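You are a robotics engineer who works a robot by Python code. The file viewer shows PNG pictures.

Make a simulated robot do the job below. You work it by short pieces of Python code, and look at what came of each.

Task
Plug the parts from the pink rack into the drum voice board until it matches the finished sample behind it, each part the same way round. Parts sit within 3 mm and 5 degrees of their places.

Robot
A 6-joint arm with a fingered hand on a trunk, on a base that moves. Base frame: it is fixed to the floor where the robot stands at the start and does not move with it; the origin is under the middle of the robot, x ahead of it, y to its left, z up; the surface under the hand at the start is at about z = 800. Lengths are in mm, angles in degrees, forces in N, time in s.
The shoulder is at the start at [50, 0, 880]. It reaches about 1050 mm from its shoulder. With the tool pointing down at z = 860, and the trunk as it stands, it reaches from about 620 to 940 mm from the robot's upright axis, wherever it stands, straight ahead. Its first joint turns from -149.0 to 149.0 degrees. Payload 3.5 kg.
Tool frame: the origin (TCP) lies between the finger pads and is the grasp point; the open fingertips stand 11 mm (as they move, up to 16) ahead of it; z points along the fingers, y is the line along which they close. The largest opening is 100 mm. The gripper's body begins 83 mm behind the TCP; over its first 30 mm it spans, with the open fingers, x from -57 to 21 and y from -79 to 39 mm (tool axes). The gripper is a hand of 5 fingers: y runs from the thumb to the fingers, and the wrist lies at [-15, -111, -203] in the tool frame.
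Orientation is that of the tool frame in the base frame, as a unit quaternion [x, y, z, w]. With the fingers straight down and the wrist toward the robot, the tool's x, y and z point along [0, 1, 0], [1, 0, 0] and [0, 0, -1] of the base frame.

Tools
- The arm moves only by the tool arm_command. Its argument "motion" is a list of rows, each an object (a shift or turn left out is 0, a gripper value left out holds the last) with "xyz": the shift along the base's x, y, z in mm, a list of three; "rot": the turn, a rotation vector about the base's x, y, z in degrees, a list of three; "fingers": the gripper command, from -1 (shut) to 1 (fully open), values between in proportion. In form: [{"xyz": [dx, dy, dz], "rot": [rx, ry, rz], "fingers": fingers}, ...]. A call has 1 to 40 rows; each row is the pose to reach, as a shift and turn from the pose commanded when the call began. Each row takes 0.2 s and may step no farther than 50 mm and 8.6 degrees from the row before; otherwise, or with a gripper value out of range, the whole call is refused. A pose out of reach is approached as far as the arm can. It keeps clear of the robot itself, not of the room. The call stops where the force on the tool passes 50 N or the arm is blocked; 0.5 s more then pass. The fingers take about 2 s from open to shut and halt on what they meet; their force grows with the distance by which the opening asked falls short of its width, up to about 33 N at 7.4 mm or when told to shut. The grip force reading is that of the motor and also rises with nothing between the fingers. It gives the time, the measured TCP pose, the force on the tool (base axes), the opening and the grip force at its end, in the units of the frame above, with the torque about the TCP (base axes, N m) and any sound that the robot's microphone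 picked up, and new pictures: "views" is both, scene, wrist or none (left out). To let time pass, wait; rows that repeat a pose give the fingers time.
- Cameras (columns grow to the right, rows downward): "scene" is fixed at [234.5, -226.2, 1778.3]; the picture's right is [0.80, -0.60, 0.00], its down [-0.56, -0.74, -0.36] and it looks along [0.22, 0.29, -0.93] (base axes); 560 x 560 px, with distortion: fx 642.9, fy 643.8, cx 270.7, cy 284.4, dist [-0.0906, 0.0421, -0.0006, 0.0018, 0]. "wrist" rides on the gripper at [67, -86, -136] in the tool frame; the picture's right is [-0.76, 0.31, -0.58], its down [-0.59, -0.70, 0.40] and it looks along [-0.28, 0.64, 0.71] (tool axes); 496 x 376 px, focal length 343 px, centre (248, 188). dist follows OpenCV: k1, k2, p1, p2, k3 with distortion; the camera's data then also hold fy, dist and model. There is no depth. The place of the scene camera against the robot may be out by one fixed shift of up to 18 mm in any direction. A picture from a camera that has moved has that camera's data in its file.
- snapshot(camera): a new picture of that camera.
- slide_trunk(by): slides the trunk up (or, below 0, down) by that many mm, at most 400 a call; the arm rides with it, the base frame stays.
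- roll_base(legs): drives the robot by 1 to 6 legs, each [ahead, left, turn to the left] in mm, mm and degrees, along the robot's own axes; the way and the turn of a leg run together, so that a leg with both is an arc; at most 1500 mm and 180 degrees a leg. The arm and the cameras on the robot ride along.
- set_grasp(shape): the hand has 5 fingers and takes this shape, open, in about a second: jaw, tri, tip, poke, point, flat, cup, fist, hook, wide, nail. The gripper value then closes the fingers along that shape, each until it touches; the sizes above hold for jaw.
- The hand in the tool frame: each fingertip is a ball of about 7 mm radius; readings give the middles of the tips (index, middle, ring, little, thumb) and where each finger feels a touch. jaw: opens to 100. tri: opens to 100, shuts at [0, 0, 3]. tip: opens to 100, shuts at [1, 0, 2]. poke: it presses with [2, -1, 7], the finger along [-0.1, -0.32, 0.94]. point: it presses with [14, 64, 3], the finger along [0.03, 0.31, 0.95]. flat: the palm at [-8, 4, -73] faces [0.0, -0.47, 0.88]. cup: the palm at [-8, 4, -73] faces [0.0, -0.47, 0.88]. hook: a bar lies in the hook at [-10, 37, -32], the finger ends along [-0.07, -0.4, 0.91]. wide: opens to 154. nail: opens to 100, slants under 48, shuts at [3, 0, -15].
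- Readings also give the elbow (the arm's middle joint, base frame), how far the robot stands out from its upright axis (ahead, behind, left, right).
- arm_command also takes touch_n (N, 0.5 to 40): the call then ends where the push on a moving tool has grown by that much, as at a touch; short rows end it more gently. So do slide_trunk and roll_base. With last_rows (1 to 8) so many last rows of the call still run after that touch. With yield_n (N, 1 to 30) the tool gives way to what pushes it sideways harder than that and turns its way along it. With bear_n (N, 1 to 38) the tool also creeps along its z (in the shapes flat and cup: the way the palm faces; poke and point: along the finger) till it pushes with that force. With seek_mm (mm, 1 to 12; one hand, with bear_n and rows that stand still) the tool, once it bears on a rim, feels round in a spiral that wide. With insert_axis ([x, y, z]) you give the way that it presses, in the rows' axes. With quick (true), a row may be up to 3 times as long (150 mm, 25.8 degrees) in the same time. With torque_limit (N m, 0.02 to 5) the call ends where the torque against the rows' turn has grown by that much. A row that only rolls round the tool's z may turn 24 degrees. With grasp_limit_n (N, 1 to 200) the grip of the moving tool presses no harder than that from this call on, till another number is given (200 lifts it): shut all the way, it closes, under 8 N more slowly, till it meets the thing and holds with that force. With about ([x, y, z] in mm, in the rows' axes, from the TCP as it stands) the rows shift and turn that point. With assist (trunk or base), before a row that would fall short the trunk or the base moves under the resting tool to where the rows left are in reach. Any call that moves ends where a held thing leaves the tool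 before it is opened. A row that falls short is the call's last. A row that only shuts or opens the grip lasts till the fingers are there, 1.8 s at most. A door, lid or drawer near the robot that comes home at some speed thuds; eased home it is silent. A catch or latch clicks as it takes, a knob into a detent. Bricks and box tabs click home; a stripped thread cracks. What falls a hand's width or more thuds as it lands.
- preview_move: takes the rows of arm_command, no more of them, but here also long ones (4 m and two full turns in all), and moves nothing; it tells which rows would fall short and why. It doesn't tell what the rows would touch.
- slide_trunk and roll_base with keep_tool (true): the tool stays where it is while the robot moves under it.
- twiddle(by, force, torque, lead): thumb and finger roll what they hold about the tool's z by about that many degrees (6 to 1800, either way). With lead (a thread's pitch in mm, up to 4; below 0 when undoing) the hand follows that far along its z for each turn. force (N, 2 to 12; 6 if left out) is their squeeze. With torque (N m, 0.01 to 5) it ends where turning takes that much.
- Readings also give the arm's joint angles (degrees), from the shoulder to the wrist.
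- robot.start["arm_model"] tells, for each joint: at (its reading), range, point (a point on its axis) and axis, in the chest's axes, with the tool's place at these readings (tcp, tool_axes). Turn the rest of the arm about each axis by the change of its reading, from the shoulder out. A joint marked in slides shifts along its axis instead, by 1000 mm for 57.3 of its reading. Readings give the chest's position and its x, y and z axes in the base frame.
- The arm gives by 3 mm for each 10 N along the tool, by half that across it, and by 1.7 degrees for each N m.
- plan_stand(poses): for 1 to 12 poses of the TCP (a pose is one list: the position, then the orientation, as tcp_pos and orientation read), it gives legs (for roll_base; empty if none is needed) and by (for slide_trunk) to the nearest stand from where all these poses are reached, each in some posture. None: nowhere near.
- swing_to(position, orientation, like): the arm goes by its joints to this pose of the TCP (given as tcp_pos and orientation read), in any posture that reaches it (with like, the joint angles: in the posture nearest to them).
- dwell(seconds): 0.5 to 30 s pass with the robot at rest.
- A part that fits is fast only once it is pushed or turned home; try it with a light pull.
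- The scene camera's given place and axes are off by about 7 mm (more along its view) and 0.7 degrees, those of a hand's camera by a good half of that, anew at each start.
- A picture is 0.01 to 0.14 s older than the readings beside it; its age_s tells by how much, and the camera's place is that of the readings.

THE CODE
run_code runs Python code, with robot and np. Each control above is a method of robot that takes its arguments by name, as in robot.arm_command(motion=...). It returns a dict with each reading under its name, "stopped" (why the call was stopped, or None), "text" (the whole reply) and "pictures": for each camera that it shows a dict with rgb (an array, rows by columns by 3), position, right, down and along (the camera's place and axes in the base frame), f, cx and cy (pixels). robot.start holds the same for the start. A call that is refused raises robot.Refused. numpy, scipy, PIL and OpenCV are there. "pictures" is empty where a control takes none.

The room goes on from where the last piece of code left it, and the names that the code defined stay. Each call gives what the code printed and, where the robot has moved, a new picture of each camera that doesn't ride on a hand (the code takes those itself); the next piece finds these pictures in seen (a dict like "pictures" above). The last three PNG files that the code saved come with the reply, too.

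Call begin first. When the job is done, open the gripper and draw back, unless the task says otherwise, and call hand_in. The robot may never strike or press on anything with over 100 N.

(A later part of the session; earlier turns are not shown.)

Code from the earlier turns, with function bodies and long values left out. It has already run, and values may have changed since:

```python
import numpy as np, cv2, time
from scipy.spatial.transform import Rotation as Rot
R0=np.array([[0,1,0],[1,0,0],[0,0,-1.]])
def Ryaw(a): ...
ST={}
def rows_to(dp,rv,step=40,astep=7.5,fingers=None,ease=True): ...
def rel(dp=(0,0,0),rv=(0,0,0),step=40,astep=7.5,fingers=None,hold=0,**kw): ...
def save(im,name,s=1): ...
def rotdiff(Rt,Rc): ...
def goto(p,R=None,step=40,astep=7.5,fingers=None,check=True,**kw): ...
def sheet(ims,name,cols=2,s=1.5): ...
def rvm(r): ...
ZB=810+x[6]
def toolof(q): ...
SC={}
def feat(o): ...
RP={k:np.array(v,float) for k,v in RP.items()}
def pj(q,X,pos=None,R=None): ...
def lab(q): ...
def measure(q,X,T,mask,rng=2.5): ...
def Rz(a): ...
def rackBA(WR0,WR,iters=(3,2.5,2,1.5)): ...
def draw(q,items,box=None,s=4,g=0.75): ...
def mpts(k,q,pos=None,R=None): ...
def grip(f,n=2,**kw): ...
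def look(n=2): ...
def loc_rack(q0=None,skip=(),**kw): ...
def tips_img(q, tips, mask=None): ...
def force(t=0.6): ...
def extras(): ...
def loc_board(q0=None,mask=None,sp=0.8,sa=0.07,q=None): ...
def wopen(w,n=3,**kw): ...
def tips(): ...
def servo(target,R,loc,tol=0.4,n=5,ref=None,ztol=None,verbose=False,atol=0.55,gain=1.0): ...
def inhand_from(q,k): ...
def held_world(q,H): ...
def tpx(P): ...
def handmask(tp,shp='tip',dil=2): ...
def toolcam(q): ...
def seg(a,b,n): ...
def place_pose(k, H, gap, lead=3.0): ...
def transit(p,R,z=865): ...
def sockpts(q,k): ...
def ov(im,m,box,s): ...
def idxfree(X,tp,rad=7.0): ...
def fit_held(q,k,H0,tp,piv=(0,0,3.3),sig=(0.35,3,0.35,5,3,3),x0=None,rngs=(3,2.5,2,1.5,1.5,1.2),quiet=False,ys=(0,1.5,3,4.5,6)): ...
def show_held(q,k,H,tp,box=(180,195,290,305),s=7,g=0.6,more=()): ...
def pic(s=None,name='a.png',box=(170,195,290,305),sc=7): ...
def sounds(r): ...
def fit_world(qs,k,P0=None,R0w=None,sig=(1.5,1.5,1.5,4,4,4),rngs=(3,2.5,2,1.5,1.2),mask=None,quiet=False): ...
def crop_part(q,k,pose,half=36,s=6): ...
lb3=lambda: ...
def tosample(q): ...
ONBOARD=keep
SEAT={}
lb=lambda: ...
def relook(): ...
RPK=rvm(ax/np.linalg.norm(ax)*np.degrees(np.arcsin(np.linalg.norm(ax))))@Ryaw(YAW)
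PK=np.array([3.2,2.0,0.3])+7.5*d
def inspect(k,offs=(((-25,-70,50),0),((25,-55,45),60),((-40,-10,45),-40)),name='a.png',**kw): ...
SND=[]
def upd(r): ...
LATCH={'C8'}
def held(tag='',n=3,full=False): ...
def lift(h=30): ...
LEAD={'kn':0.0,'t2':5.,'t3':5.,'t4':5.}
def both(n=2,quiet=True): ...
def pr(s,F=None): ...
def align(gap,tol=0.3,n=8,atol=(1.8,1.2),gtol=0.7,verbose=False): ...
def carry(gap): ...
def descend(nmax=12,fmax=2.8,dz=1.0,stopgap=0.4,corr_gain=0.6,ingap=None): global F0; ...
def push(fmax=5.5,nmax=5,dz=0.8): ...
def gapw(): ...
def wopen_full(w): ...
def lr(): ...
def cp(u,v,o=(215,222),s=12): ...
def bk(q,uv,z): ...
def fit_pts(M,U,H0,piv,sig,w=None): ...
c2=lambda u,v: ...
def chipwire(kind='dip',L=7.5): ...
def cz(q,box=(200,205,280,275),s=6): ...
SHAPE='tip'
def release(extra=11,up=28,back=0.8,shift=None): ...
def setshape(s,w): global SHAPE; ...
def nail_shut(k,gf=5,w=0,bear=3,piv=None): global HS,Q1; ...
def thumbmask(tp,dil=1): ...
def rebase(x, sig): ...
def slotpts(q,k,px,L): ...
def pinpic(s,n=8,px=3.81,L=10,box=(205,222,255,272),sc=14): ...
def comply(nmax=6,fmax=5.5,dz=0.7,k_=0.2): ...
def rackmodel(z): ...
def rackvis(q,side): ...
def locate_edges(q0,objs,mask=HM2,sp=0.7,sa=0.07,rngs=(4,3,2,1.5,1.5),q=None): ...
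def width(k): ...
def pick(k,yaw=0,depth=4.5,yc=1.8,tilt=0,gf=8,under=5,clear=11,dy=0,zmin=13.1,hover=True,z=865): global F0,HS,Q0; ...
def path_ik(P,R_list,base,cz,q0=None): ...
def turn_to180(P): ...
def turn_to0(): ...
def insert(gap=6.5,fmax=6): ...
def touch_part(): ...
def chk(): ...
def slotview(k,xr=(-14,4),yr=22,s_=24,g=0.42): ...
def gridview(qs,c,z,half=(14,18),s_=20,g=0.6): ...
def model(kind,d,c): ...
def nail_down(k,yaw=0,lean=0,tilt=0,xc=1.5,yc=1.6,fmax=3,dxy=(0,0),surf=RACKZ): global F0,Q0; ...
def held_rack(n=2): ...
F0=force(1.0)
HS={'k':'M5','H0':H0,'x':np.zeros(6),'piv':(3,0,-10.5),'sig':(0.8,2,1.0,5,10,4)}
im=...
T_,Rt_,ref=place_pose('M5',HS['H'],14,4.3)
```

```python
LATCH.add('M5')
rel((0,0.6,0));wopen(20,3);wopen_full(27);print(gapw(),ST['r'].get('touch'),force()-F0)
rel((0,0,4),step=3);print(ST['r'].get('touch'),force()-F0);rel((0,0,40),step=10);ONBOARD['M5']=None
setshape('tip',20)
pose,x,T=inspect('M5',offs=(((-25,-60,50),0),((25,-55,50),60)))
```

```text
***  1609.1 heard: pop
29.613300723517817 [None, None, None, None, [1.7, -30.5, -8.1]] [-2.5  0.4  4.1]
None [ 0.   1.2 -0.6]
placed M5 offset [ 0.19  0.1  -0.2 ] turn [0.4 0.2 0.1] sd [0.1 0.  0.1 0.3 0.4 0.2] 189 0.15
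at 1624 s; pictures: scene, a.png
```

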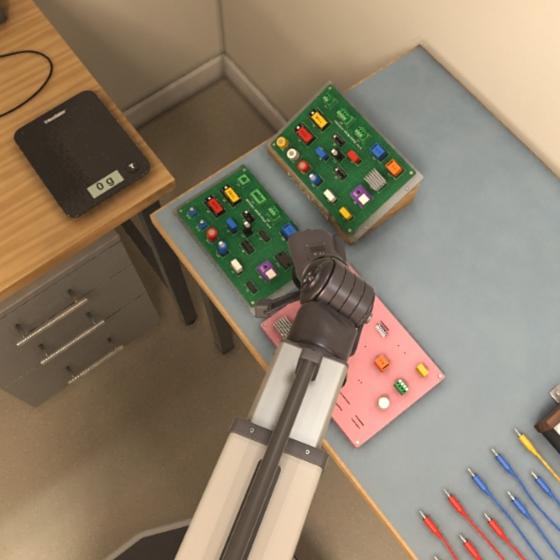

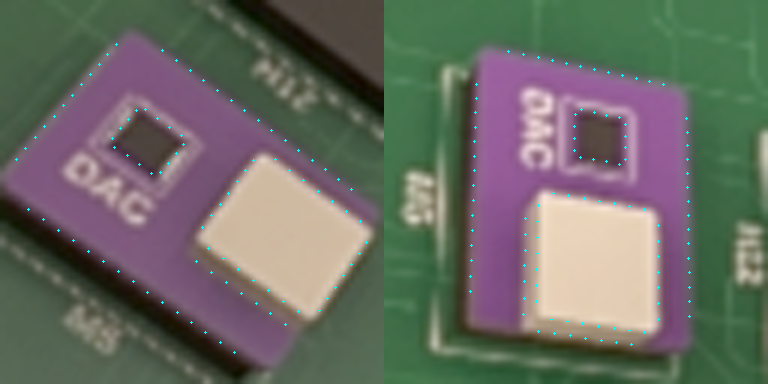

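```python
LATCH.discard('M5');print(PK,rotdiff(RPK,R0))
def poke(k,dxy=(0,0),ztop=None,fmax=5,yaw=0):
    global F0,SHAPE
    n0=len(SND);Rg=Rz(yaw)@RPK;c=np.r_[SC[k]+dxy,ZB+SEAT[k] if ztop is None else ztop]
    if SHAPE!='poke':
        goto([ST['p'][0],ST['p'][1],max(ST['p'][2],865)]);upd(robot.set_grasp(shape='poke'));SHAPE='poke'
    transit(c+[0,0,12]-Rg@PK,Rg,z=862)
    q=servo(c+[0,0,4],Rg,lb,ref=PK,tol=0.6,n=3,atol=2);F0=force(1.2)
    for i in range(12):
        rel((0,0,-0.8));F=force(0.7)-F0
        if F[2]>0.8: print(F.round(1),ST['r'].get('touch'))
        if F[2]>fmax or len(SND)>n0: break
    rel((0,0,25),step=8);ok=any('snap' in l for t,l in SND[n0:])
    if ok: LATCH.add(k)
    return ok
print(poke('M5',(0,-6),ZB+SEAT['M5']+3.3))
```

```text
[ 2.45 -0.4   7.36] [  5.79 -18.75  -0.37]
***  1641.1 heard: snap
[-1.4 -0.8  1.7] [[1.0, 3.5, 7.2], None, None, None, None]
True
at 1643 s; pictures: scene
```

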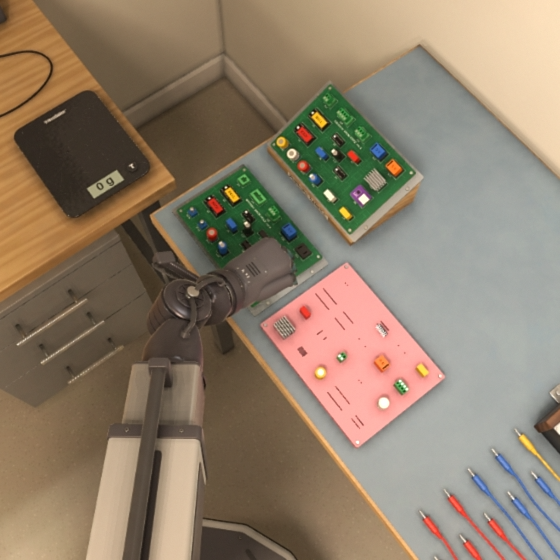

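```python
print(SND)
goto([ST['p'][0],ST['p'][1]-20,870],Ryaw(0),step=25);setshape('tip',26)
turn_to180(RP['K11'])
im=pick('K11',yaw=180,z=855);im2=lift(28);save(np.hstack([im,im2]),'a.png')
```

```text
[(505.0, 'heard: snap'), (554.4, 'heard: snap'), (698.5, 'heard: snap'), (789.6, 'heard: snap'), (893.8, 'heard: snap'), (969.3, 'heard: snap'), (1035.0, 'heard: snap'), (1122.5, 'heard: snap'), (1345.8, 'heard: snap'), (1605.6, 'heard: snap'), (1609.1, 'heard: pop'), (1641.1, 'heard: snap')]
[-19.5, 77.6, 0.0, 12.2, 13.5, -112.4, -158.1]
err [-0.08  0.32 -0.5 ] H0 [ 0.83  1.71 -1.96] F [ 0.1 -0.6 -0.3]
grip 13.1 7.4 [  1.3  13.2   3.1   0.6 -11.9   2.7] [ 0.5 -0.1  0.4]
held K11 x [-0.22  0.05  0.03 -0.19  1.05 -0.48] sd [0.12 0.2  0.28 0.66 0.33 0.39] n 70 med 0.1 score 55.0
lift [ 0.3 -0.3  0.5] lift [ 0.1 -1.3  0.8] lift [ 1.1 -1.3 -0.4] 14.7 7.8 [  1.3  13.2   3.1   1.8 -12.    2.4]
held K11 x [-0.22  0.09 -0.03 -0.23  0.88 -0.31] sd [0.12 0.2  0.28 0.8  0.33 0.37] n 70 med 0.15 score 57.8
at 1671 s; pictures: scene, a.png
```

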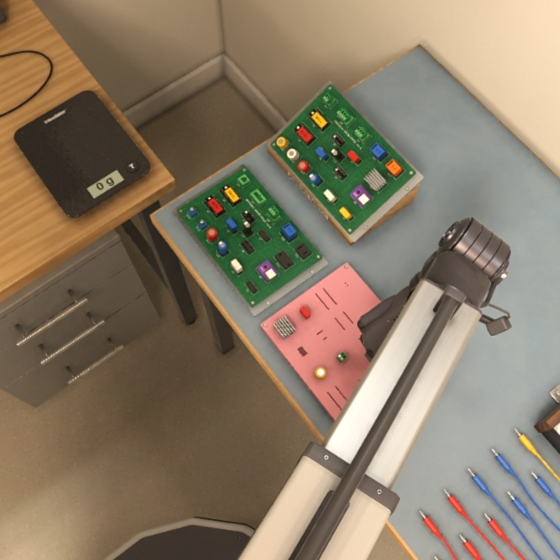

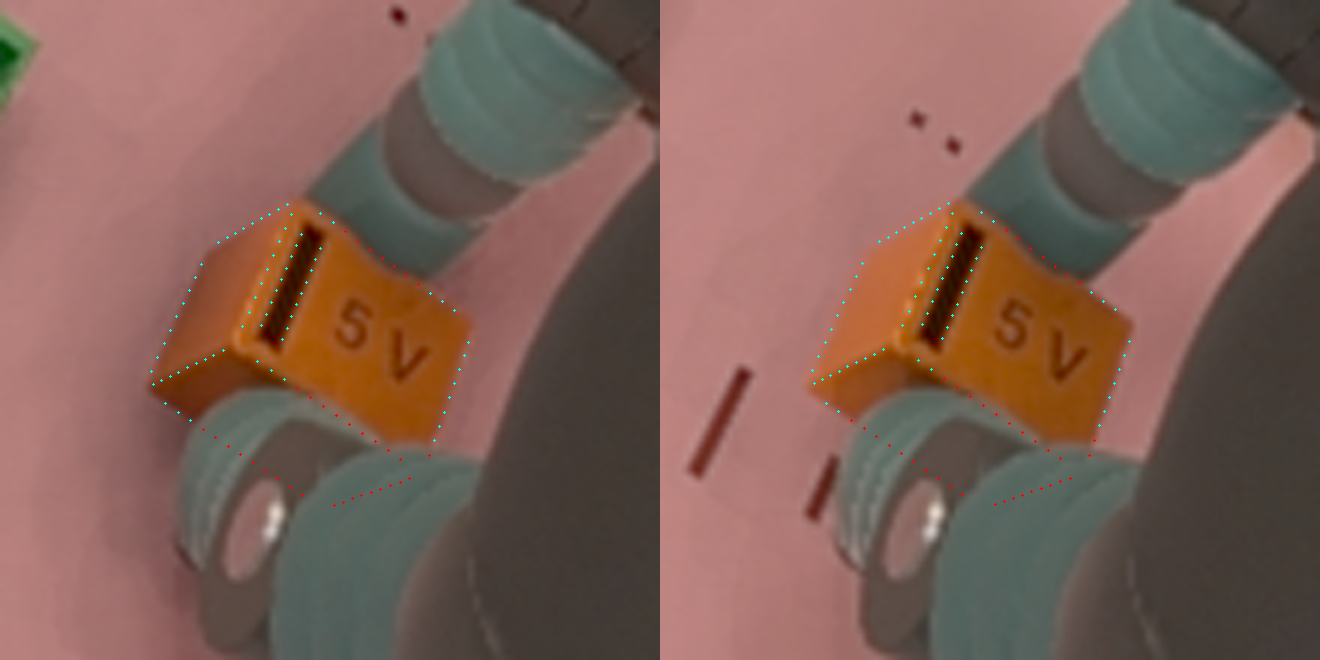

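```python
turn_to0();chk();ok=insert(6.5)
```

```text
e [0.4 0.2] gap 9.0 ang [0.5 1.1 0.5] x [ 0.1 -0.3 -0.1  1.2  1.4 -0.7] 
e [ 0.1 -0.1] gap 5.9 ang [0.5 0.6 0.4] x [ 0.1 -0.2 -0.1  0.6  1.4 -0.6] 
e [0.2 0.2] gap 5.5 ang [0.6 0.5 0.3] x [ 0.  -0.2 -0.   0.5  1.4 -0.5] F [ 0.4 -0.1  1.4]
e [0.1 0.5] gap 4.3 ang [0.7 0.9 0.5] x [ 0.1 -0.2 -0.1  0.9  1.5 -0.7] F [1.3 0.3 0. ]
e [-0.4 -0. ] gap 3.2 ang [0.6 0.5 0.6] x [ 0.1 -0.3 -0.1  0.7  1.5 -0.8] F [ 1.1 -0.9  0. ]
e [-0.2  0.1] gap 2.3 ang [ 1.2  0.7 -0.2] x [ 0.2 -0.3 -0.1  0.7  2.1  0. ] F [ 0.9 -0.3 -0.2]
e [0.1 0.2] gap 1.1 ang [ 3.7  0.9 -0.1] x [ 0.3 -0.2 -0.1  1.   4.6 -0.1] F [-0.8  0.2 -0.2]
e [0.1 0.2] gap 0.0 ang [ 2.1  1.  -1.4] x [ 0.3 -0.2 -0.1  1.2  3.   1.2] F [0.  0.9 1.3]
e [0.  0.2] gap 0.1 ang [ 2.3  1.1 -1.2] x [ 0.2 -0.2 -0.2  1.2  3.2  1. ] F [0.6 0.4 1.3]
***  1701.1 heard: snap
e [0.1 0.3] gap -0.3 ang [ 1.3  0.8 -1. ] x [ 0.1 -0.  -0.2  0.9  2.2  0.8] F [1.  2.  3.5]
SNAPPED
at 1703 s; pictures: scene, a.png
```

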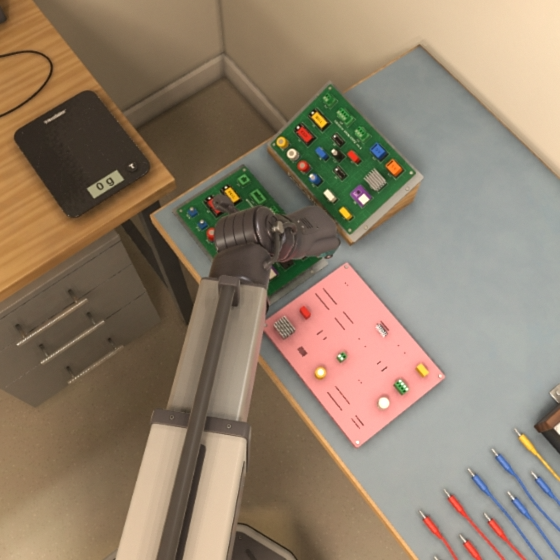

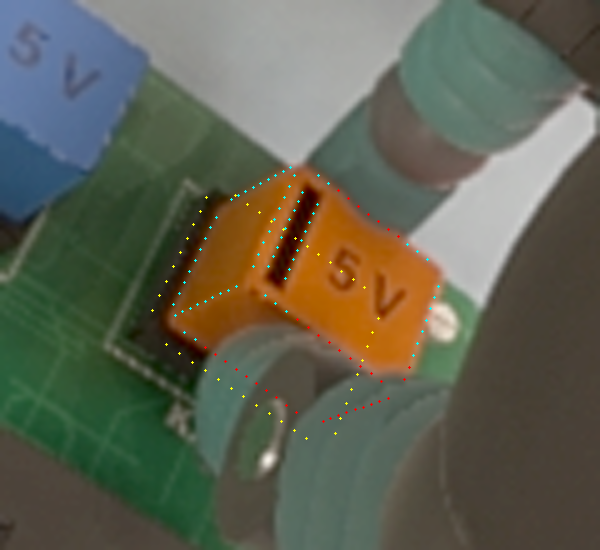

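```python
release();pose,x,T=inspect('K11',offs=(((-25,-60,55),0),((10,-60,55),50)),name='b.png')
goto([ST['p'][0],ST['p'][1],870]);turn_to180(RP['J14'])
im=pick('J14',yaw=180,z=855);im2=lift(28);save(np.hstack([im,im2]),'a.png')
```

```text
open 26.7 shift 1.2 None [ 0.8 -0.3  1. ]
placed K11 offset [-0.26  0.03  0.52] turn [-0.8  0.  -0.5] sd [0.1 0.  0.1 0.4 0.3 0.4] 189 0.25
[-15.9, 77.4, 0.0, 11.4, 11.0, -112.8, -162.4]
err [ 0.2  -0.14 -0.1 ] H0 [ 0.36  2.   -0.51] F [ 0.   1.3 -0.8]
grip 15.9 7.9 [ 1.6 12.7  2.6  0.4 -8.3  1.9] [ 0.   1.  -1.3]
held J14 x [ 0.2   1.11  0.15  0.86  0.51 -0.06] sd [0.12 0.18 0.28 0.59 0.37 0.34] n 101 med 0.17 score 72.4
lift [ 0.1  1.4 -1.1] lift [0.4 1.4 0. ] lift [ 0.4  1.2 -0.3] 15.9 8.3 [ 1.6 12.7  2.6  0.7 -8.9  1.8]
held J14 x [ 0.17  1.23  0.13  1.27  1.67 -0.47] sd [0.12 0.19 0.28 0.58 0.41 0.35] n 99 med 0.22 score 68.7
at 1737 s; pictures: scene, b.png, a.png
```

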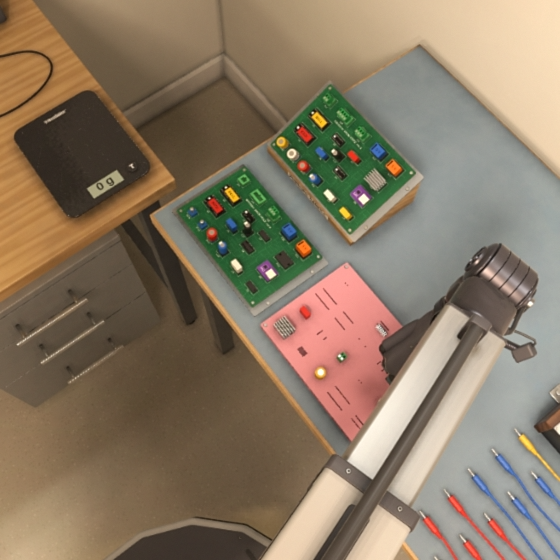

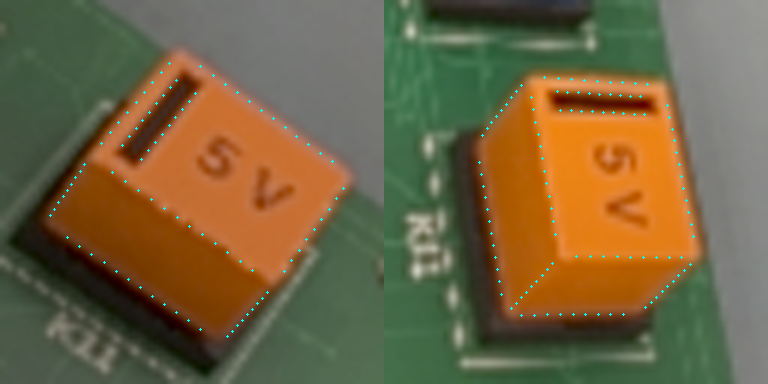

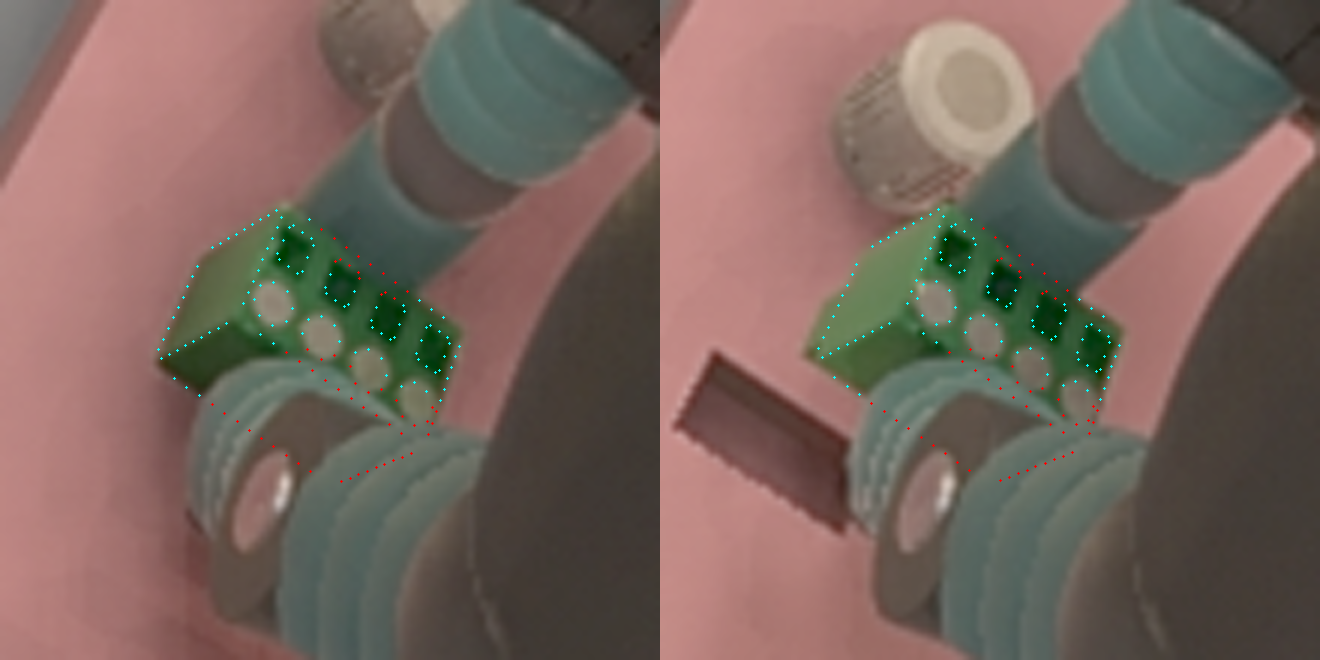

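```python
rebase([0.2,1.15,0.15,1.0,0.7,-0.15],(0.3,0.6,0.3,0.5,0.5,0.5))
turn_to0();chk();im=held('0');s=carry(8.5);pic(sc=6)
```

```text
held J14 x [ 0.01  1.84  0.07 -0.02  0.16 -0.3 ] sd [0.11 0.16 0.24 0.42 0.34 0.3 ] n 95 med 0.27 score 60.5
e [0.4 0.2] gap 11.8 ang [-0.3  0.3  0.8] x [-0.2  2.  -0.1  0.3 -0.1 -0.9] 
e [ 0.1 -0.2] gap 9.0 ang [-0.3  0.4  0.4] x [-0.1  2.2 -0.1  0.3 -0.1 -0.5]
at 1755 s; pictures: scene, a.png
```

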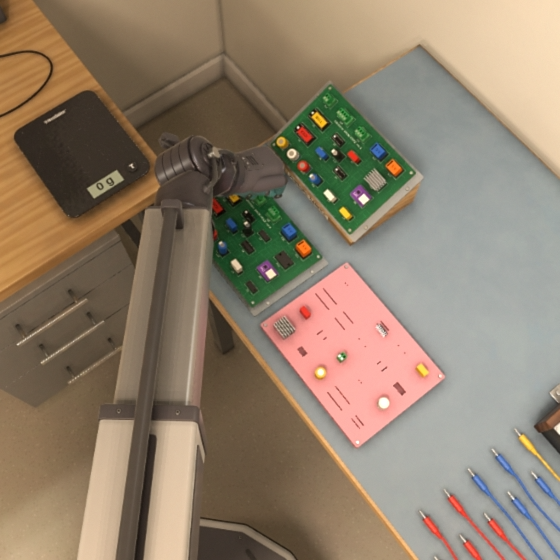

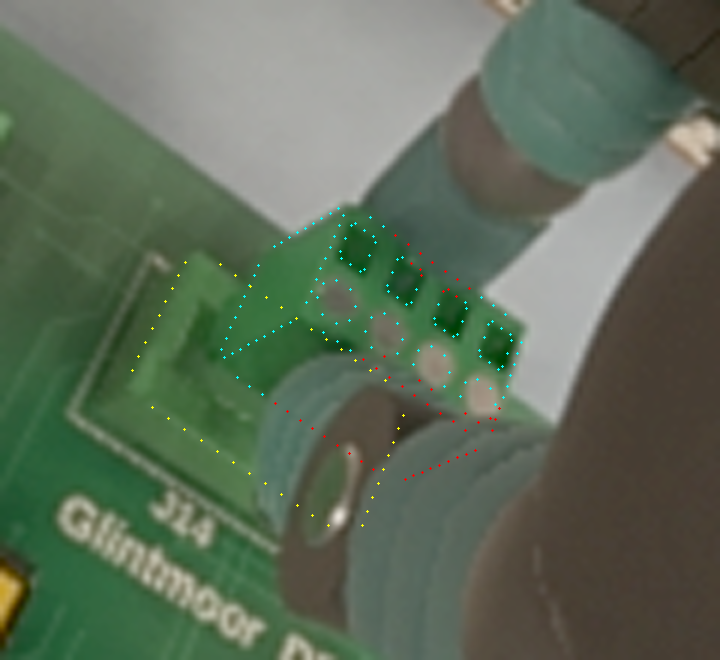

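```python
n0=len(SND);s=descend(ingap=5)
if len(SND)==n0 and s['gap']<2.2: comply(7,6,0.8)
pic(sc=5);ok=any('snap' in l for t,l in SND[n0:]);print(ok)
if ok: LATCH.add('J14')
```

```text
e [0.2 0.4] gap 8.2 ang [-0.4  0.3  0.4] x [-0.1  2.3 -0.1  0.3 -0.2 -0.4] F [ 0.1 -0.5  0.6]
e [-0.3 -0.2] gap 6.8 ang [-0.5  0.3  0.5] x [-0.1  2.2 -0.1  0.3 -0.3 -0.6] F [-0.3  0.   0.4]
e [ 0.2 -0.1] gap 6.3 ang [-0.4  0.2  0.4] x [-0.1  2.3 -0.1  0.2 -0.2 -0.4] F [ 0.1  0.1 -0.1]
e [ 0.5 -0.7] gap 4.5 ang [-0.1  0.2  0.3] x [ 0.   2.2 -0.1  0.1  0.1 -0.4] F [ 1.2 -0.4  0.1]
e [0.6 0.2] gap 3.7 ang [ 0.3  0.1 -0.4] x [ 0.4  2.3  0.1 -0.   0.4  0.4] F [ 0.5 -0.3 -0.4]
e [0.7 0.2] gap 2.4 ang [-0.1  0.1 -0.2] x [ 0.2  2.3 -0.  -0.1  0.1  0.1] F [0.4 0.2 0.7]
e [ 0.2 -0.3] gap 2.1 ang [-0.1 -0.1 -0.2] x [ 0.2  2.3 -0.  -0.1  0.1  0.1] F [0.8 0.  0.2]
e [ 0.2 -0.4] gap 1.3 ang [ 0.2 -0.1  0.1] x [-0.1  2.5 -0.2 -0.2  0.3 -0.1] F [ 1.  -0.3 -0.1]
e [ 0.5 -0.2] gap 0.7 ang [-0.3  0.   0.6] x [-0.2  2.5 -0.2 -0.  -0.1 -0.7] F [ 0.  -0.5 -0.3]
e [-0.  -0.3] gap -0.4 ang [ 0.  -0.  -0.1] x [ 0.   2.4 -0.1 -0.1  0.2  0. ] F [ 1.  -0.4  0.6]
***  1775.0 heard: snap
e [ 0.2 -0.2] gap -0.5 ang [-0.2 -0.   0.1] x [-0.4  2.2 -0.3 -0.1  0.  -0.2] F [-0.4 -2.1  2.8]
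True
at 1776 s; pictures: scene, a.png
```

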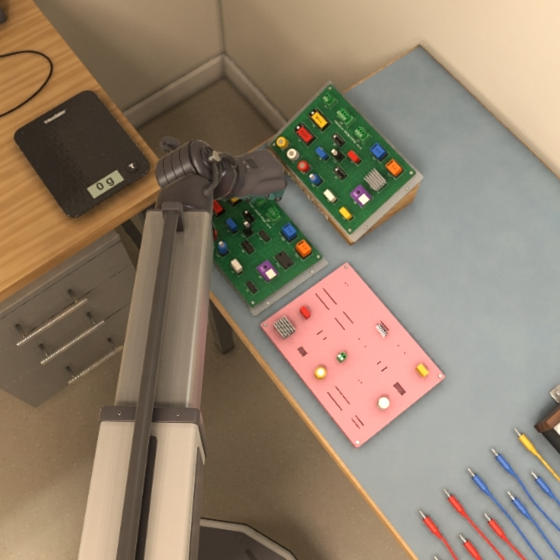

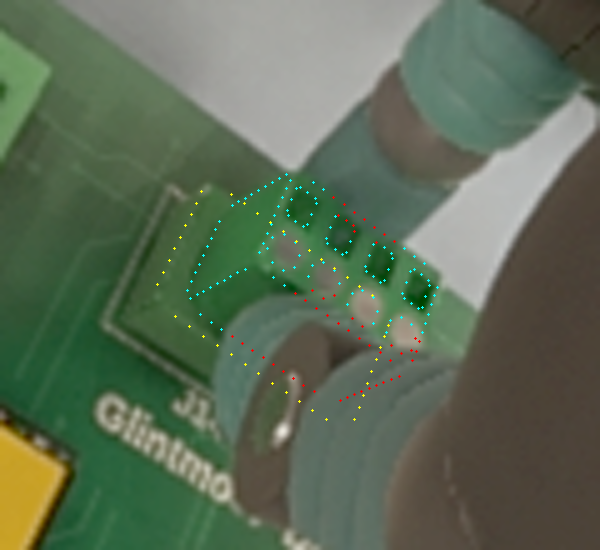

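```python
release();pose,x,T=inspect('J14',offs=(((-25,-60,55),0),((10,-60,55),50)),name='b.png')
goto([ST['p'][0],ST['p'][1],872],Ryaw(60));goto([520,-60,865],Ryaw(90),step=30)
QU=[]
for p,a in(([547,-105,845],90),([535,-100,845],130),([540,-120,848],45)):
    goto(p,Ryaw(a),step=25);QU.append(lr());print(QU[-1]['info'])
T=[]
for q in QU:
    u=pj(q,np.array([[547,-95,815.]]))[0].astype(int);T.append(draw(q,[],(u[0]-36,u[1]-36,u[0]+36,u[1]+36),7,0.6))
sheet(T,'a.png',3,1)
```

```text
open 22.9 shift 2.9 None [ 1.3 -0.1 -0.1]
placed J14 offset [-0.09 -0.02  0.3 ] turn [-0.2 -0.7  0.6] sd [0.1 0.  0.1 0.4 0.4 0.3] 300 0.3
{'d': array([-0.59, -0.33,  0.37, -0.06,  0.05, -0.12]), 'n': 321, 'med': 0.27, 'sd': array([0.18, 0.13, 0.24])}
{'d': array([ 0.31, -0.89, -0.4 , -0.05,  0.04,  0.01]), 'n': 310, 'med': 0.22, 'sd': array([0.18, 0.16, 0.21])}
{'d': array([-0.74,  0.08, -0.3 ,  0.08,  0.02, -0.1 ]), 'n': 257, 'med': 0.29, 'sd': array([0.16, 0.16, 0.22])}
at 1805 s; pictures: scene, b.png, a.png
```

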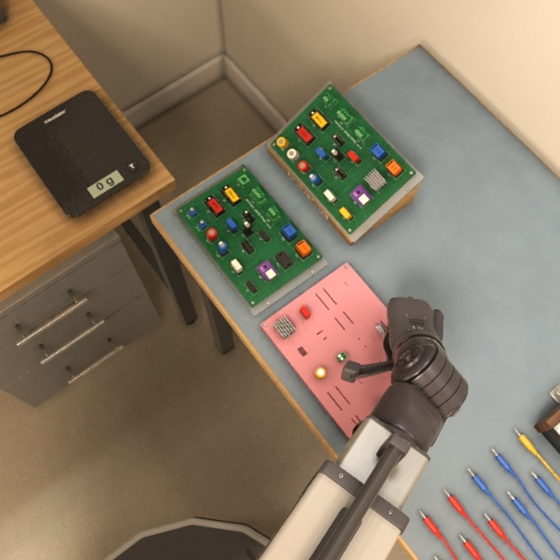

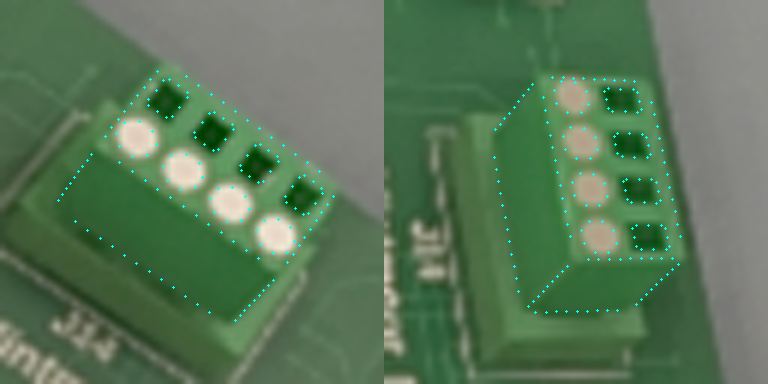

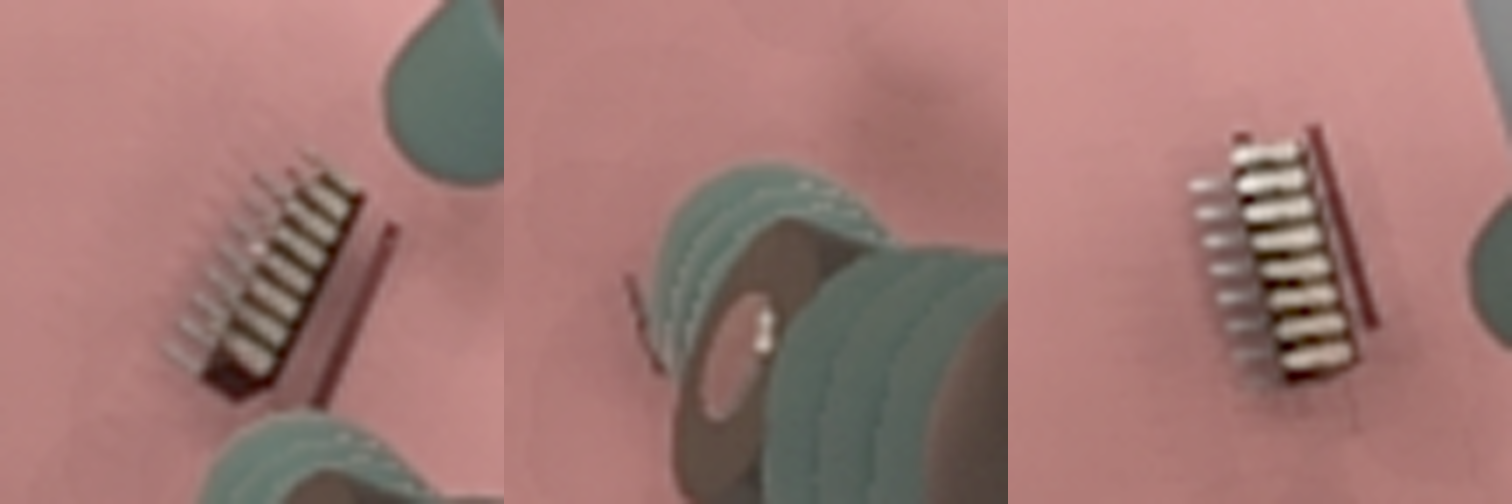

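```python
goto([535,-112,838],Ryaw(70),step=25);QU[1]=lr()
goto([560,-112,838],Ryaw(100),step=25);QU.append(lr())
sheet([gridview([q],(547,-95),819,half=(10,14),s_=24,g=0.55) for q in QU],'a.png',2,1)
```

```text
at 1812 s; pictures: scene, a.png
```

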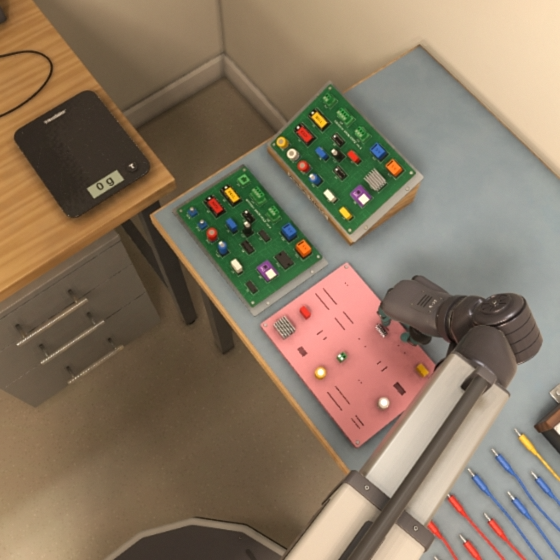

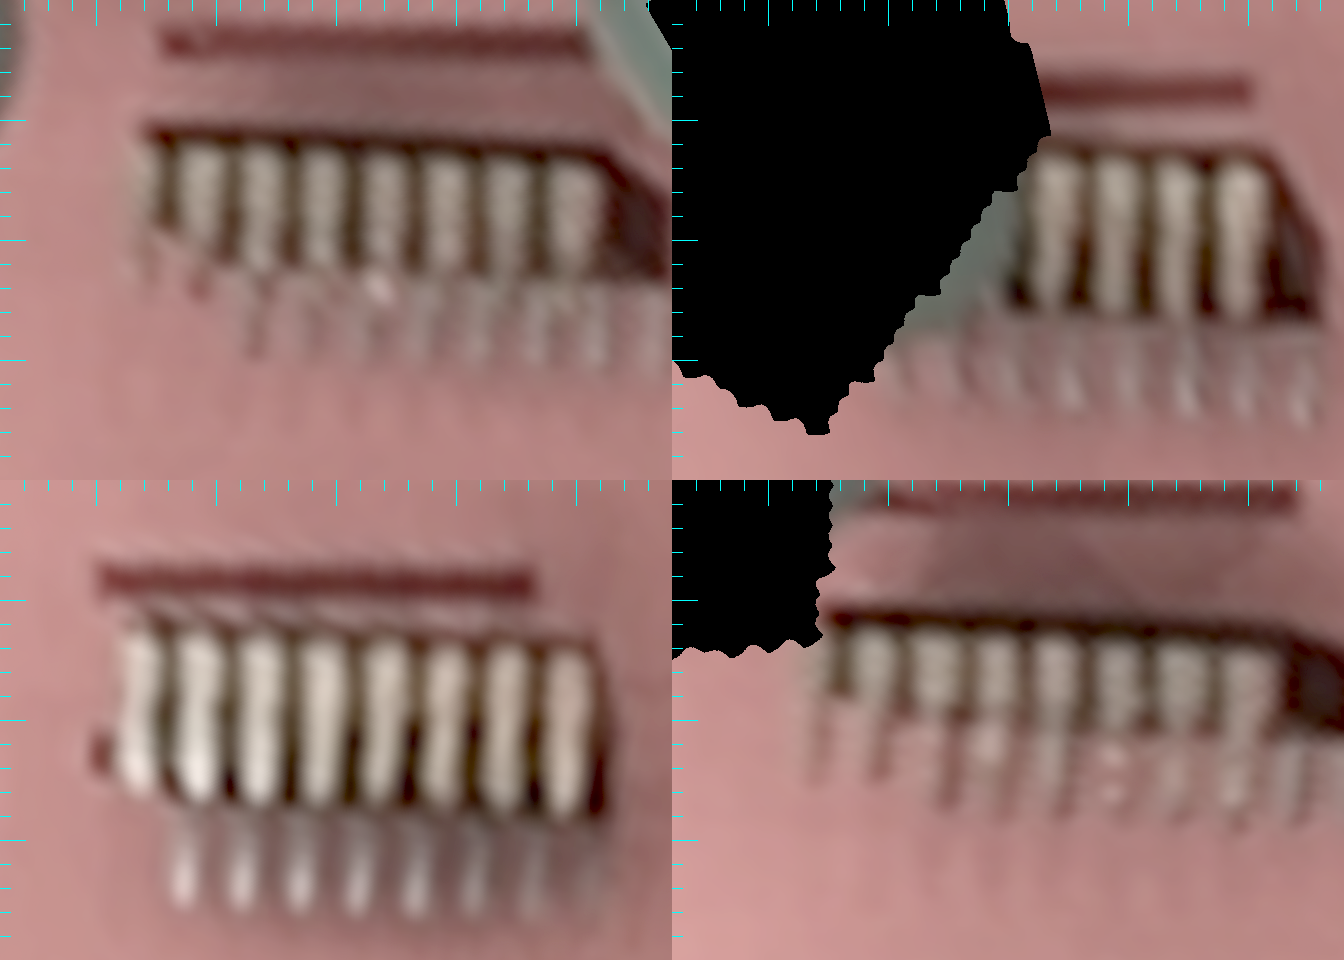

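```python
print(ST['r']['fingertips'])
def Rt_(t,y=-2.7): return Rz(y)@rvm([0,t,0])@Ryaw(90)
for t in (40,30,0,-30,-45,-50,-60):
    for P in([549,-96,812],[535,-96,812]):
        t_=robot.preview_move(motion=rows_to(np.array(P)-ST['p'],rotdiff(Rt_(t),ST['R'])))['text'];print(t,P,t_[:160].replace('\n',' | '))
```

```text
[[-0.7, 17.7, 3.9], [-8.5, -11.1, -32.7], [-24.3, -15.8, -41.0], [-32.7, -16.0, -48.8], [0.3, -19.1, 1.4]]
40 [549, -96, 812] would fall short: row 4, 5, 6 (row 4: the arm would meet the robot's body; short by 6.0 mm and 7.0 degrees; no clear posture reaches the last pose from here; it
40 [535, -96, 812] would fall short: row 4, 5, 6 (row 4: the arm would meet the robot's body; short by 7.0 mm and 7.0 degrees; no clear posture reaches the last pose from here; it
30 [549, -96, 812] would fall short: row 5 (row 5: the arm would meet the robot's body; short by 10.0 mm and 9.0 degrees; no clear posture reaches the last pose from here; it does
30 [535, -96, 812] would fall short: row 5 (row 5: the arm would meet the robot's body; short by 11.0 mm and 9.0 degrees; no clear posture reaches the last pose from here; it does
0 [549, -96, 812] every row is in reach | fingertips at the last pose, as now bent (base frame): [[550.0, -79.0, 809.0], [556.0, -108.0, 845.0], [572.0, -114.0, 852.0], [581.0, -11
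0 [535, -96, 812] every row is in reach | fingertips at the last pose, as now bent (base frame): [[536.0, -79.0, 809.0], [542.0, -108.0, 845.0], [558.0, -114.0, 852.0], [567.0, -11
-30 [549, -96, 812] every row is in reach | fingertips at the last pose, as now bent (base frame): [[551.0, -79.0, 809.0], [539.0, -107.0, 844.0], [548.0, -113.0, 859.0], [552.0, -11
-30 [535, -96, 812] every row is in reach | fingertips at the last pose, as now bent (base frame): [[537.0, -79.0, 809.0], [525.0, -107.0, 844.0], [534.0, -113.0, 859.0], [538.0, -11
-45 [549, -96, 812] every row is in reach | fingertips at the last pose, as now bent (base frame): [[552.0, -79.0, 809.0], [531.0, -107.0, 841.0], [536.0, -112.0, 858.0], [537.0, -11
-45 [535, -96, 812] every row is in reach | fingertips at the last pose, as now bent (base frame): [[538.0, -79.0, 809.0], [517.0, -107.0, 841.0], [522.0, -112.0, 858.0], [523.0, -11
-50 [549, -96, 812] every row is in reach | fingertips at the last pose, as now bent (base frame): [[552.0, -79.0, 810.0], [528.0, -107.0, 839.0], [532.0, -112.0, 856.0], [532.0, -11
-50 [535, -96, 812] every row is in reach | fingertips at the last pose, as now bent (base frame): [[538.0, -79.0, 810.0], [514.0, -107.0, 839.0], [518.0, -112.0, 856.0], [518.0, -11
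-60 [549, -96, 812] would fall short: row 9 (row 9: joint 6 at its end (1 is at the shoulder); short by 4.0 mm and 6.0 degrees; another posture of the arm reaches the last pose; wi
-60 [535, -96, 812] would fall short: row 9 (row 9: joint 6 at its end (1 is at the shoulder); short by 4.0 mm and 6.0 degrees; another posture of the arm reaches the last pose; wi
at 1816 s; pictures: scene
```

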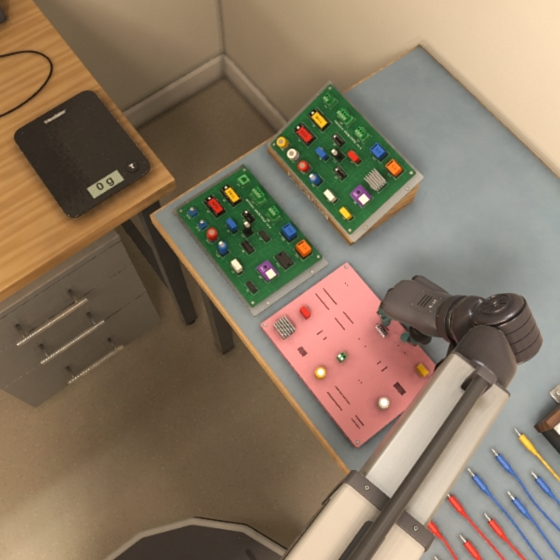

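```python
for t in (24,20,17,-52,-55):
    for P in([549,-96,806],[549,-96,822]):
        t_=robot.preview_move(motion=rows_to(np.array(P)-ST['p'],rotdiff(Rt_(t),ST['R'])))['text'];print(t,P,t_[:120].replace('\n',' | '))
print(robot.preview_move(motion=rows_to(np.array([549,-96,806])-ST['p'],rotdiff(Rt_(32),ST['R'])))['text'][:600])
print(robot.plan_stand(poses=[[549,-96,806]+list(Rot.from_matrix(Rt_(t)).as_quat()) for t in(33,0,-50)])['text'])
print(ST['r']['joint angles'],[ (j['range']) for j in robot.start['arm_model']['joints']] if 'joints' in robot.start['arm_model'] else robot.start['arm_model'])
```

```text
24 [549, -96, 806] every row is in reach | fingertips at the last pose, as now bent (base frame): [[548.0, -79.0, 803.0], [569.0, -109.0, 832
24 [549, -96, 822] every row is in reach | fingertips at the last pose, as now bent (base frame): [[548.0, -79.0, 819.0], [569.0, -109.0, 848
20 [549, -96, 806] every row is in reach | fingertips at the last pose, as now bent (base frame): [[549.0, -79.0, 803.0], [567.0, -109.0, 834
20 [549, -96, 822] every row is in reach | fingertips at the last pose, as now bent (base frame): [[549.0, -79.0, 819.0], [567.0, -109.0, 850
17 [549, -96, 806] every row is in reach | fingertips at the last pose, as now bent (base frame): [[549.0, -79.0, 803.0], [566.0, -109.0, 835
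17 [549, -96, 822] every row is in reach | fingertips at the last pose, as now bent (base frame): [[549.0, -79.0, 819.0], [566.0, -109.0, 851
-52 [549, -96, 806] every row is in reach | fingertips at the last pose, as now bent (base frame): [[552.0, -79.0, 804.0], [527.0, -107.0, 832
-52 [549, -96, 822] every row is in reach | fingertips at the last pose, as now bent (base frame): [[552.0, -79.0, 820.0], [527.0, -107.0, 848
-55 [549, -96, 806] every row is in reach | fingertips at the last pose, as now bent (base frame): [[552.0, -79.0, 804.0], [526.0, -107.0, 831
-55 [549, -96, 822] every row is in reach | fingertips at the last pose, as now bent (base frame): [[552.0, -79.0, 820.0], [526.0, -107.0, 847
would fall short: row 4, 5 (row 4: the arm would meet the robot's body; short by 5.0 mm and 4.0 degrees; no clear posture reaches the last pose from here; it does with the base 0.0 mm ahead and -100.0 to the left; it does with the tool turned by [8.0, -11.0, -6.0] degrees about the base axes; with assist the robot looks for a place from which the rows are in reach)
fingertips at the last pose, as now bent (base frame): [[548.0, -79.0, 803.0], [573.0, -109.0, 829.0], [590.0, -115.0, 827.0], [602.0, -116.0, 829.0], [547.0, -116.0, 804.0]]
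legs: [[75.0, -75.0, 0.0]]
by: 0.0
[-12.4, 74.7, 0.0, 9.5, 38.3, -76.6, -97.8] {'at': [42.57, 118.98, 0.0, 13.41, 24.03, -89.96, -36.29], 'range': [[-147.0, 147.0], [38.0, 138.0], [0.0, 0.0], [0.0, 19.0], [-164.0, 164.0], [-115.0, 115.0], [-172.0, 172.0]], 'point': [[50.6, 0.2, -129.7], [50.7, 0.2, 0.3], [282.7, -212.8, 174.6], [446.5, -363.1, 297.6], [446.5, -363.1, 297.6], [510.9, -422.2, 346.0], [550.0, -422.2, 294.1]], 'axis': [[-0.0008, -0.0003, -1.0], [-0.6766, -0.7364, 0.0007], [0.0, 0.0, 0.0], [0.6446, -0.5917, 0.4842], [0.6446, -0.5917, 0.4842], [-0.4729, -0.8062, -0.3556], [0.6012, -0.0002, -0.7991]], 'slides': [False, False, False, True, False, False, False], 'tcp': [622.0, -407.3, 143.0], 'tool_axes': [[0.0, 1.0, -0.0003], [1.0, 0.0, -0.0008], [-0.0008, -0.0003, -1.0]]}
at 1820 s; pictures: scene
```

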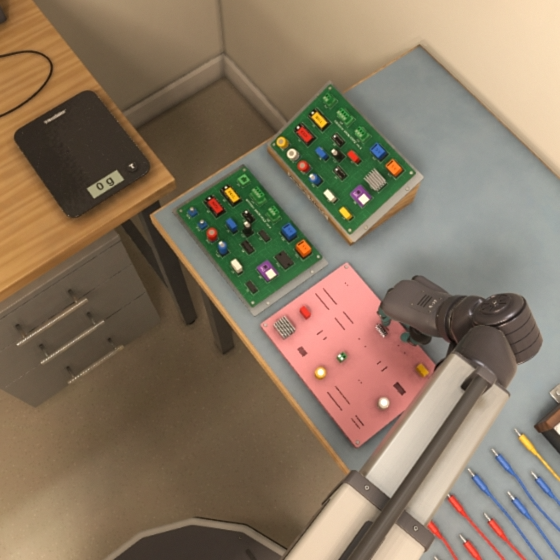

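```python
goto([549,-100,850],Ryaw(90),step=25);setshape('nail',27);print(tips(),gapw())
def RU(t,y=-2.7): return Rz(90+y)@rvm([0,-2,0])@R0@rvm([0,t,0])
BC=np.array([3.4,-0.3,-14.7]);CU=np.array([549.4,-95.9])
Rg=RU(22);goto(np.r_[CU,838]-Rg@BC,Rg,step=12,astep=5)
q=servo(np.r_[CU,829],Rg,lr,ref=BC,tol=0.8,ztol=1.5,n=3);print(q['err'],q['info'])
Rl=Rz(-2.7)@rvm([0,90,0]);Pl=np.array([551.0,-95.9,815.0])
W=chipwire()@Rl.T+Pl;tw,Rt=toolof(q)
save(draw(q,[(W,(0,255,255)),(tips()@Rt.T+tw,(255,0,0))],(165,180,295,310),7,0.55),'a.png')
```

```text
[[  2.6  20.9 -14.7]
 [  2.2 -21.2 -14.6]] 28.10201895396466
[-0.24 -0.69 -0.02] {'d': array([ 0.17, -0.4 , -0.26, -0.18,  0.07, -0.15]), 'n': 324, 'med': 0.28, 'sd': array([0.18, 0.14, 0.25])}
at 1830 s; pictures: scene, a.png
```

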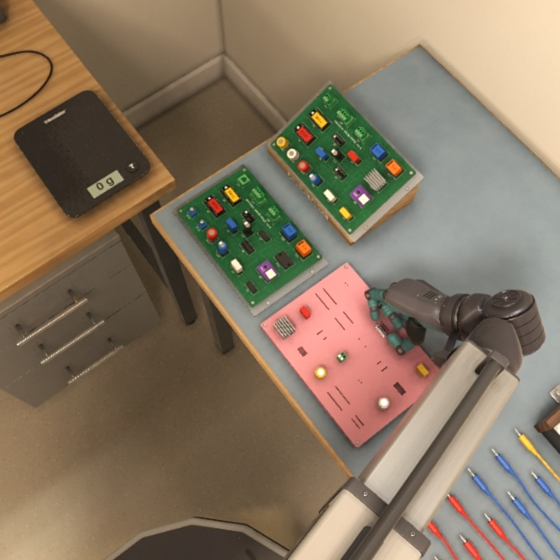

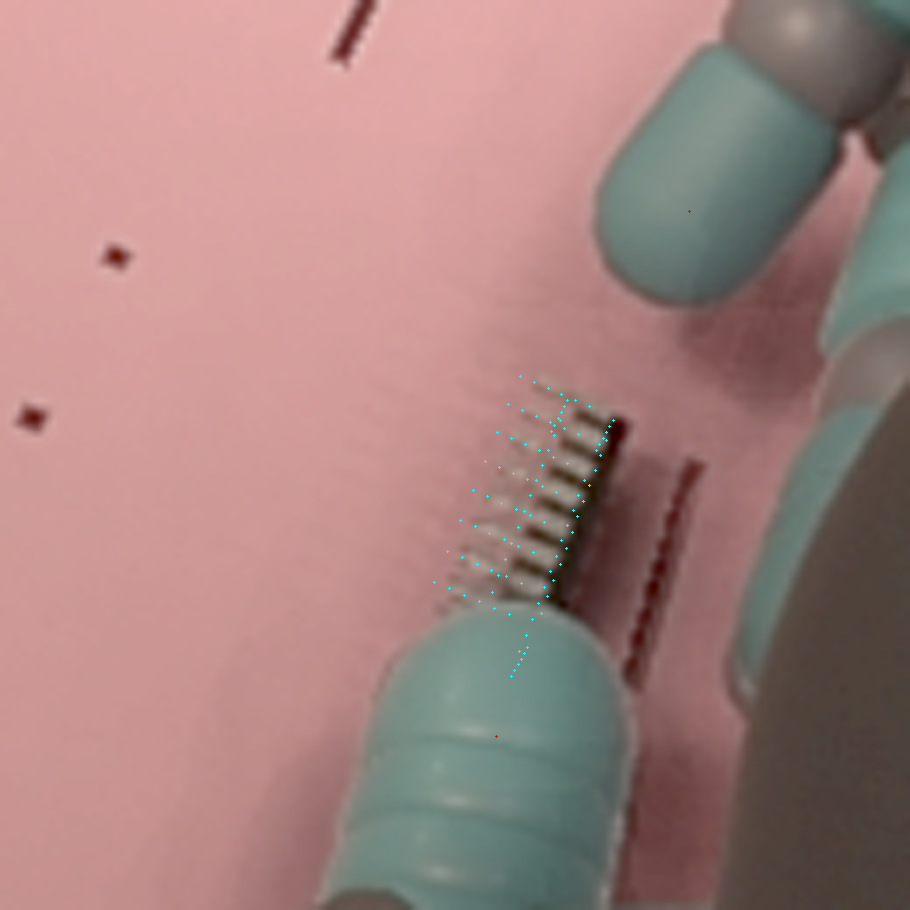

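```python
CU=np.array([549.9,-95.9]);F0=force(1.5)
q=servo(np.r_[CU,823.5],Rg,lr,ref=BC,tol=0.4,n=4,atol=0.8);print(q['err'],force()-F0,ST['r'].get('touch'))
for i in range(9):
    tw,Rt=toolof(q);e=CU-(tw+Rt@BC)[:2]
    rel(np.r_[0.6*e,-0.7]);F=force(0.8)-F0;tch=ST['r'].get('touch');q=lr();tw,Rt=toolof(q);print(tw+Rt@BC,F,tch)
    if F[2]>1.5 or tch: break
Pl=np.array([551.7,-95.9,815.0]);W=chipwire()@Rl.T+Pl;print(tips()@Rt.T+tw)
save(draw(q,[(W,(0,255,255)),(tips()@Rt.T+tw,(255,0,0))],(165,180,295,310),7,0.55),'a.png')
```

```text
[ 0.11 -0.14 -0.27] [0.  0.5 0.5] None
[549.92 -94.92 822.26] [0.3 0.5 0.3] None
[549.6  -95.75 822.23] [0.5 0.1 0.3] None
[549.61 -95.76 822.23] [0.5 1.3 0.6] None
[550.86 -96.18 821.12] [0.  0.5 0.3] [None, None, None, None, [-1.7, -22.7, -6.8]]
[[ 552.6   -75.04  821.52]
 [ 550.95 -117.08  819.91]]
at 1842 s; pictures: scene, a.png
```

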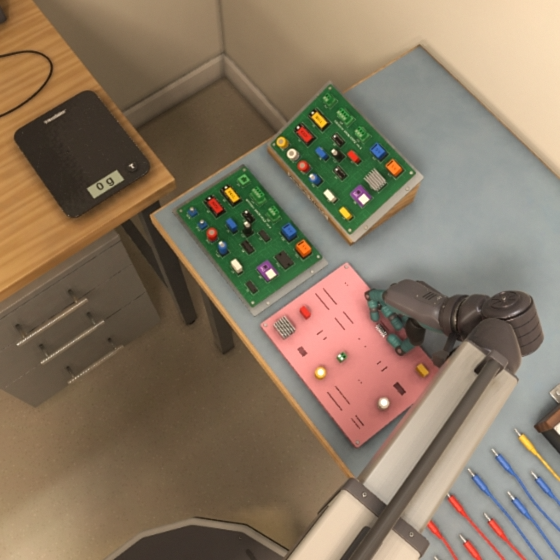

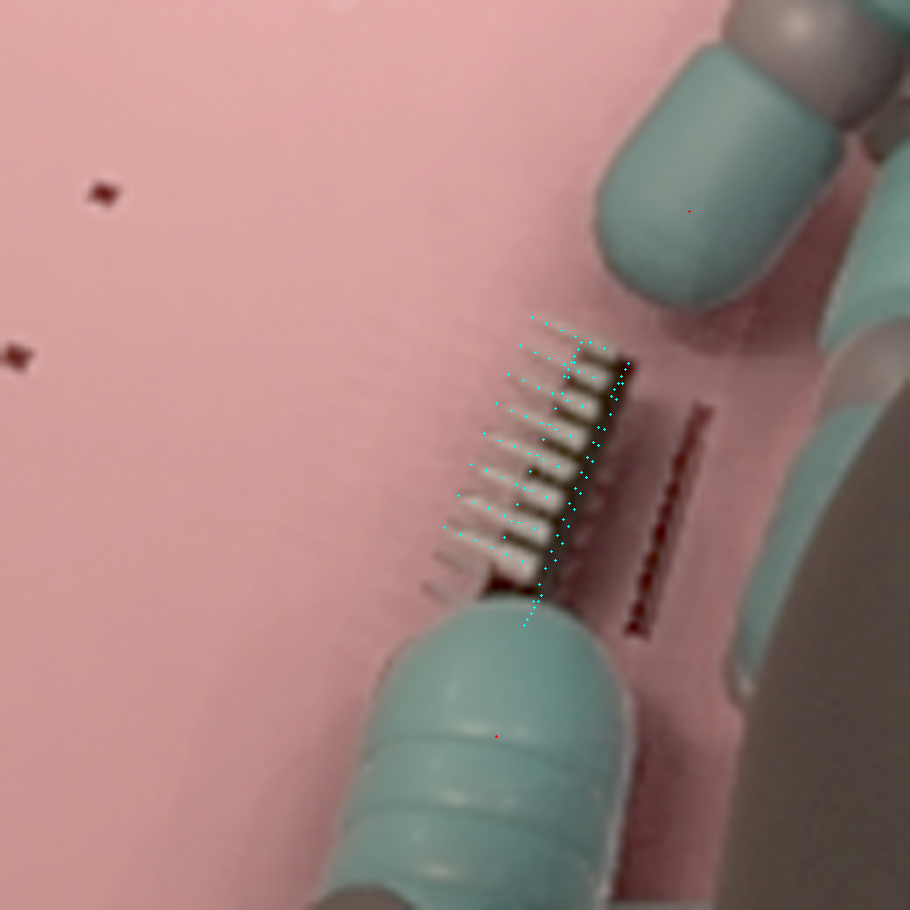

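```python
def RU(t,y=-2.7,roll=0.5): return Rz(90+y)@rvm([0,-roll,0])@R0@rvm([0,t,0])
Rg=RU(22)
q=servo(np.r_[549.7,-95.9,820.5],Rg,lr,ref=BC,tol=0.4,ztol=0.4,n=4,atol=0.6);print(q['err'],force()-F0,ST['r'].get('touch'))
r=upd(robot.arm_command(motion=[{'fingers':13/50-1}]*6,grasp_limit_n=4));r=upd(robot.dwell(seconds=1.0));print(r['gripper_width'],r['gripper_force'],tips().ravel(),np.array(r['wrist_force'])-F0,r.get('touch'))
q=lr();tw,Rt=toolof(q);print(tips()@Rt.T+tw,[None if a is None else Rt@a+tw for a in r.get('touch') or []])
HU=(Rt.T@(Pl-tw),Rt.T@Rl)
save(draw(q,[(W,(0,255,255)),(tips()@Rt.T+tw,(255,0,0))],(165,180,295,310),7,0.55),'a.png')
```

```text
[ 0.08 -0.11  0.17] [0.7 0.6 1. ] [[-2.2, 18.9, -7.7], None, None, None, None]
14.9 4.1 [  3.4  13.4 -15.1   3.2 -16.4 -15.2] [ 0.  -0.8  2.6] [[3.0, 9.0, -13.6], None, None, None, [1.7, -9.9, -11.4]]
[[ 551.04  -82.21  821.83]
 [ 549.86 -111.99  821.67]] [array([550.64, -86.59, 820.26]), None, None, None, array([ 550.14, -105.47,  817.62])]
at 1848 s; pictures: scene, a.png
```

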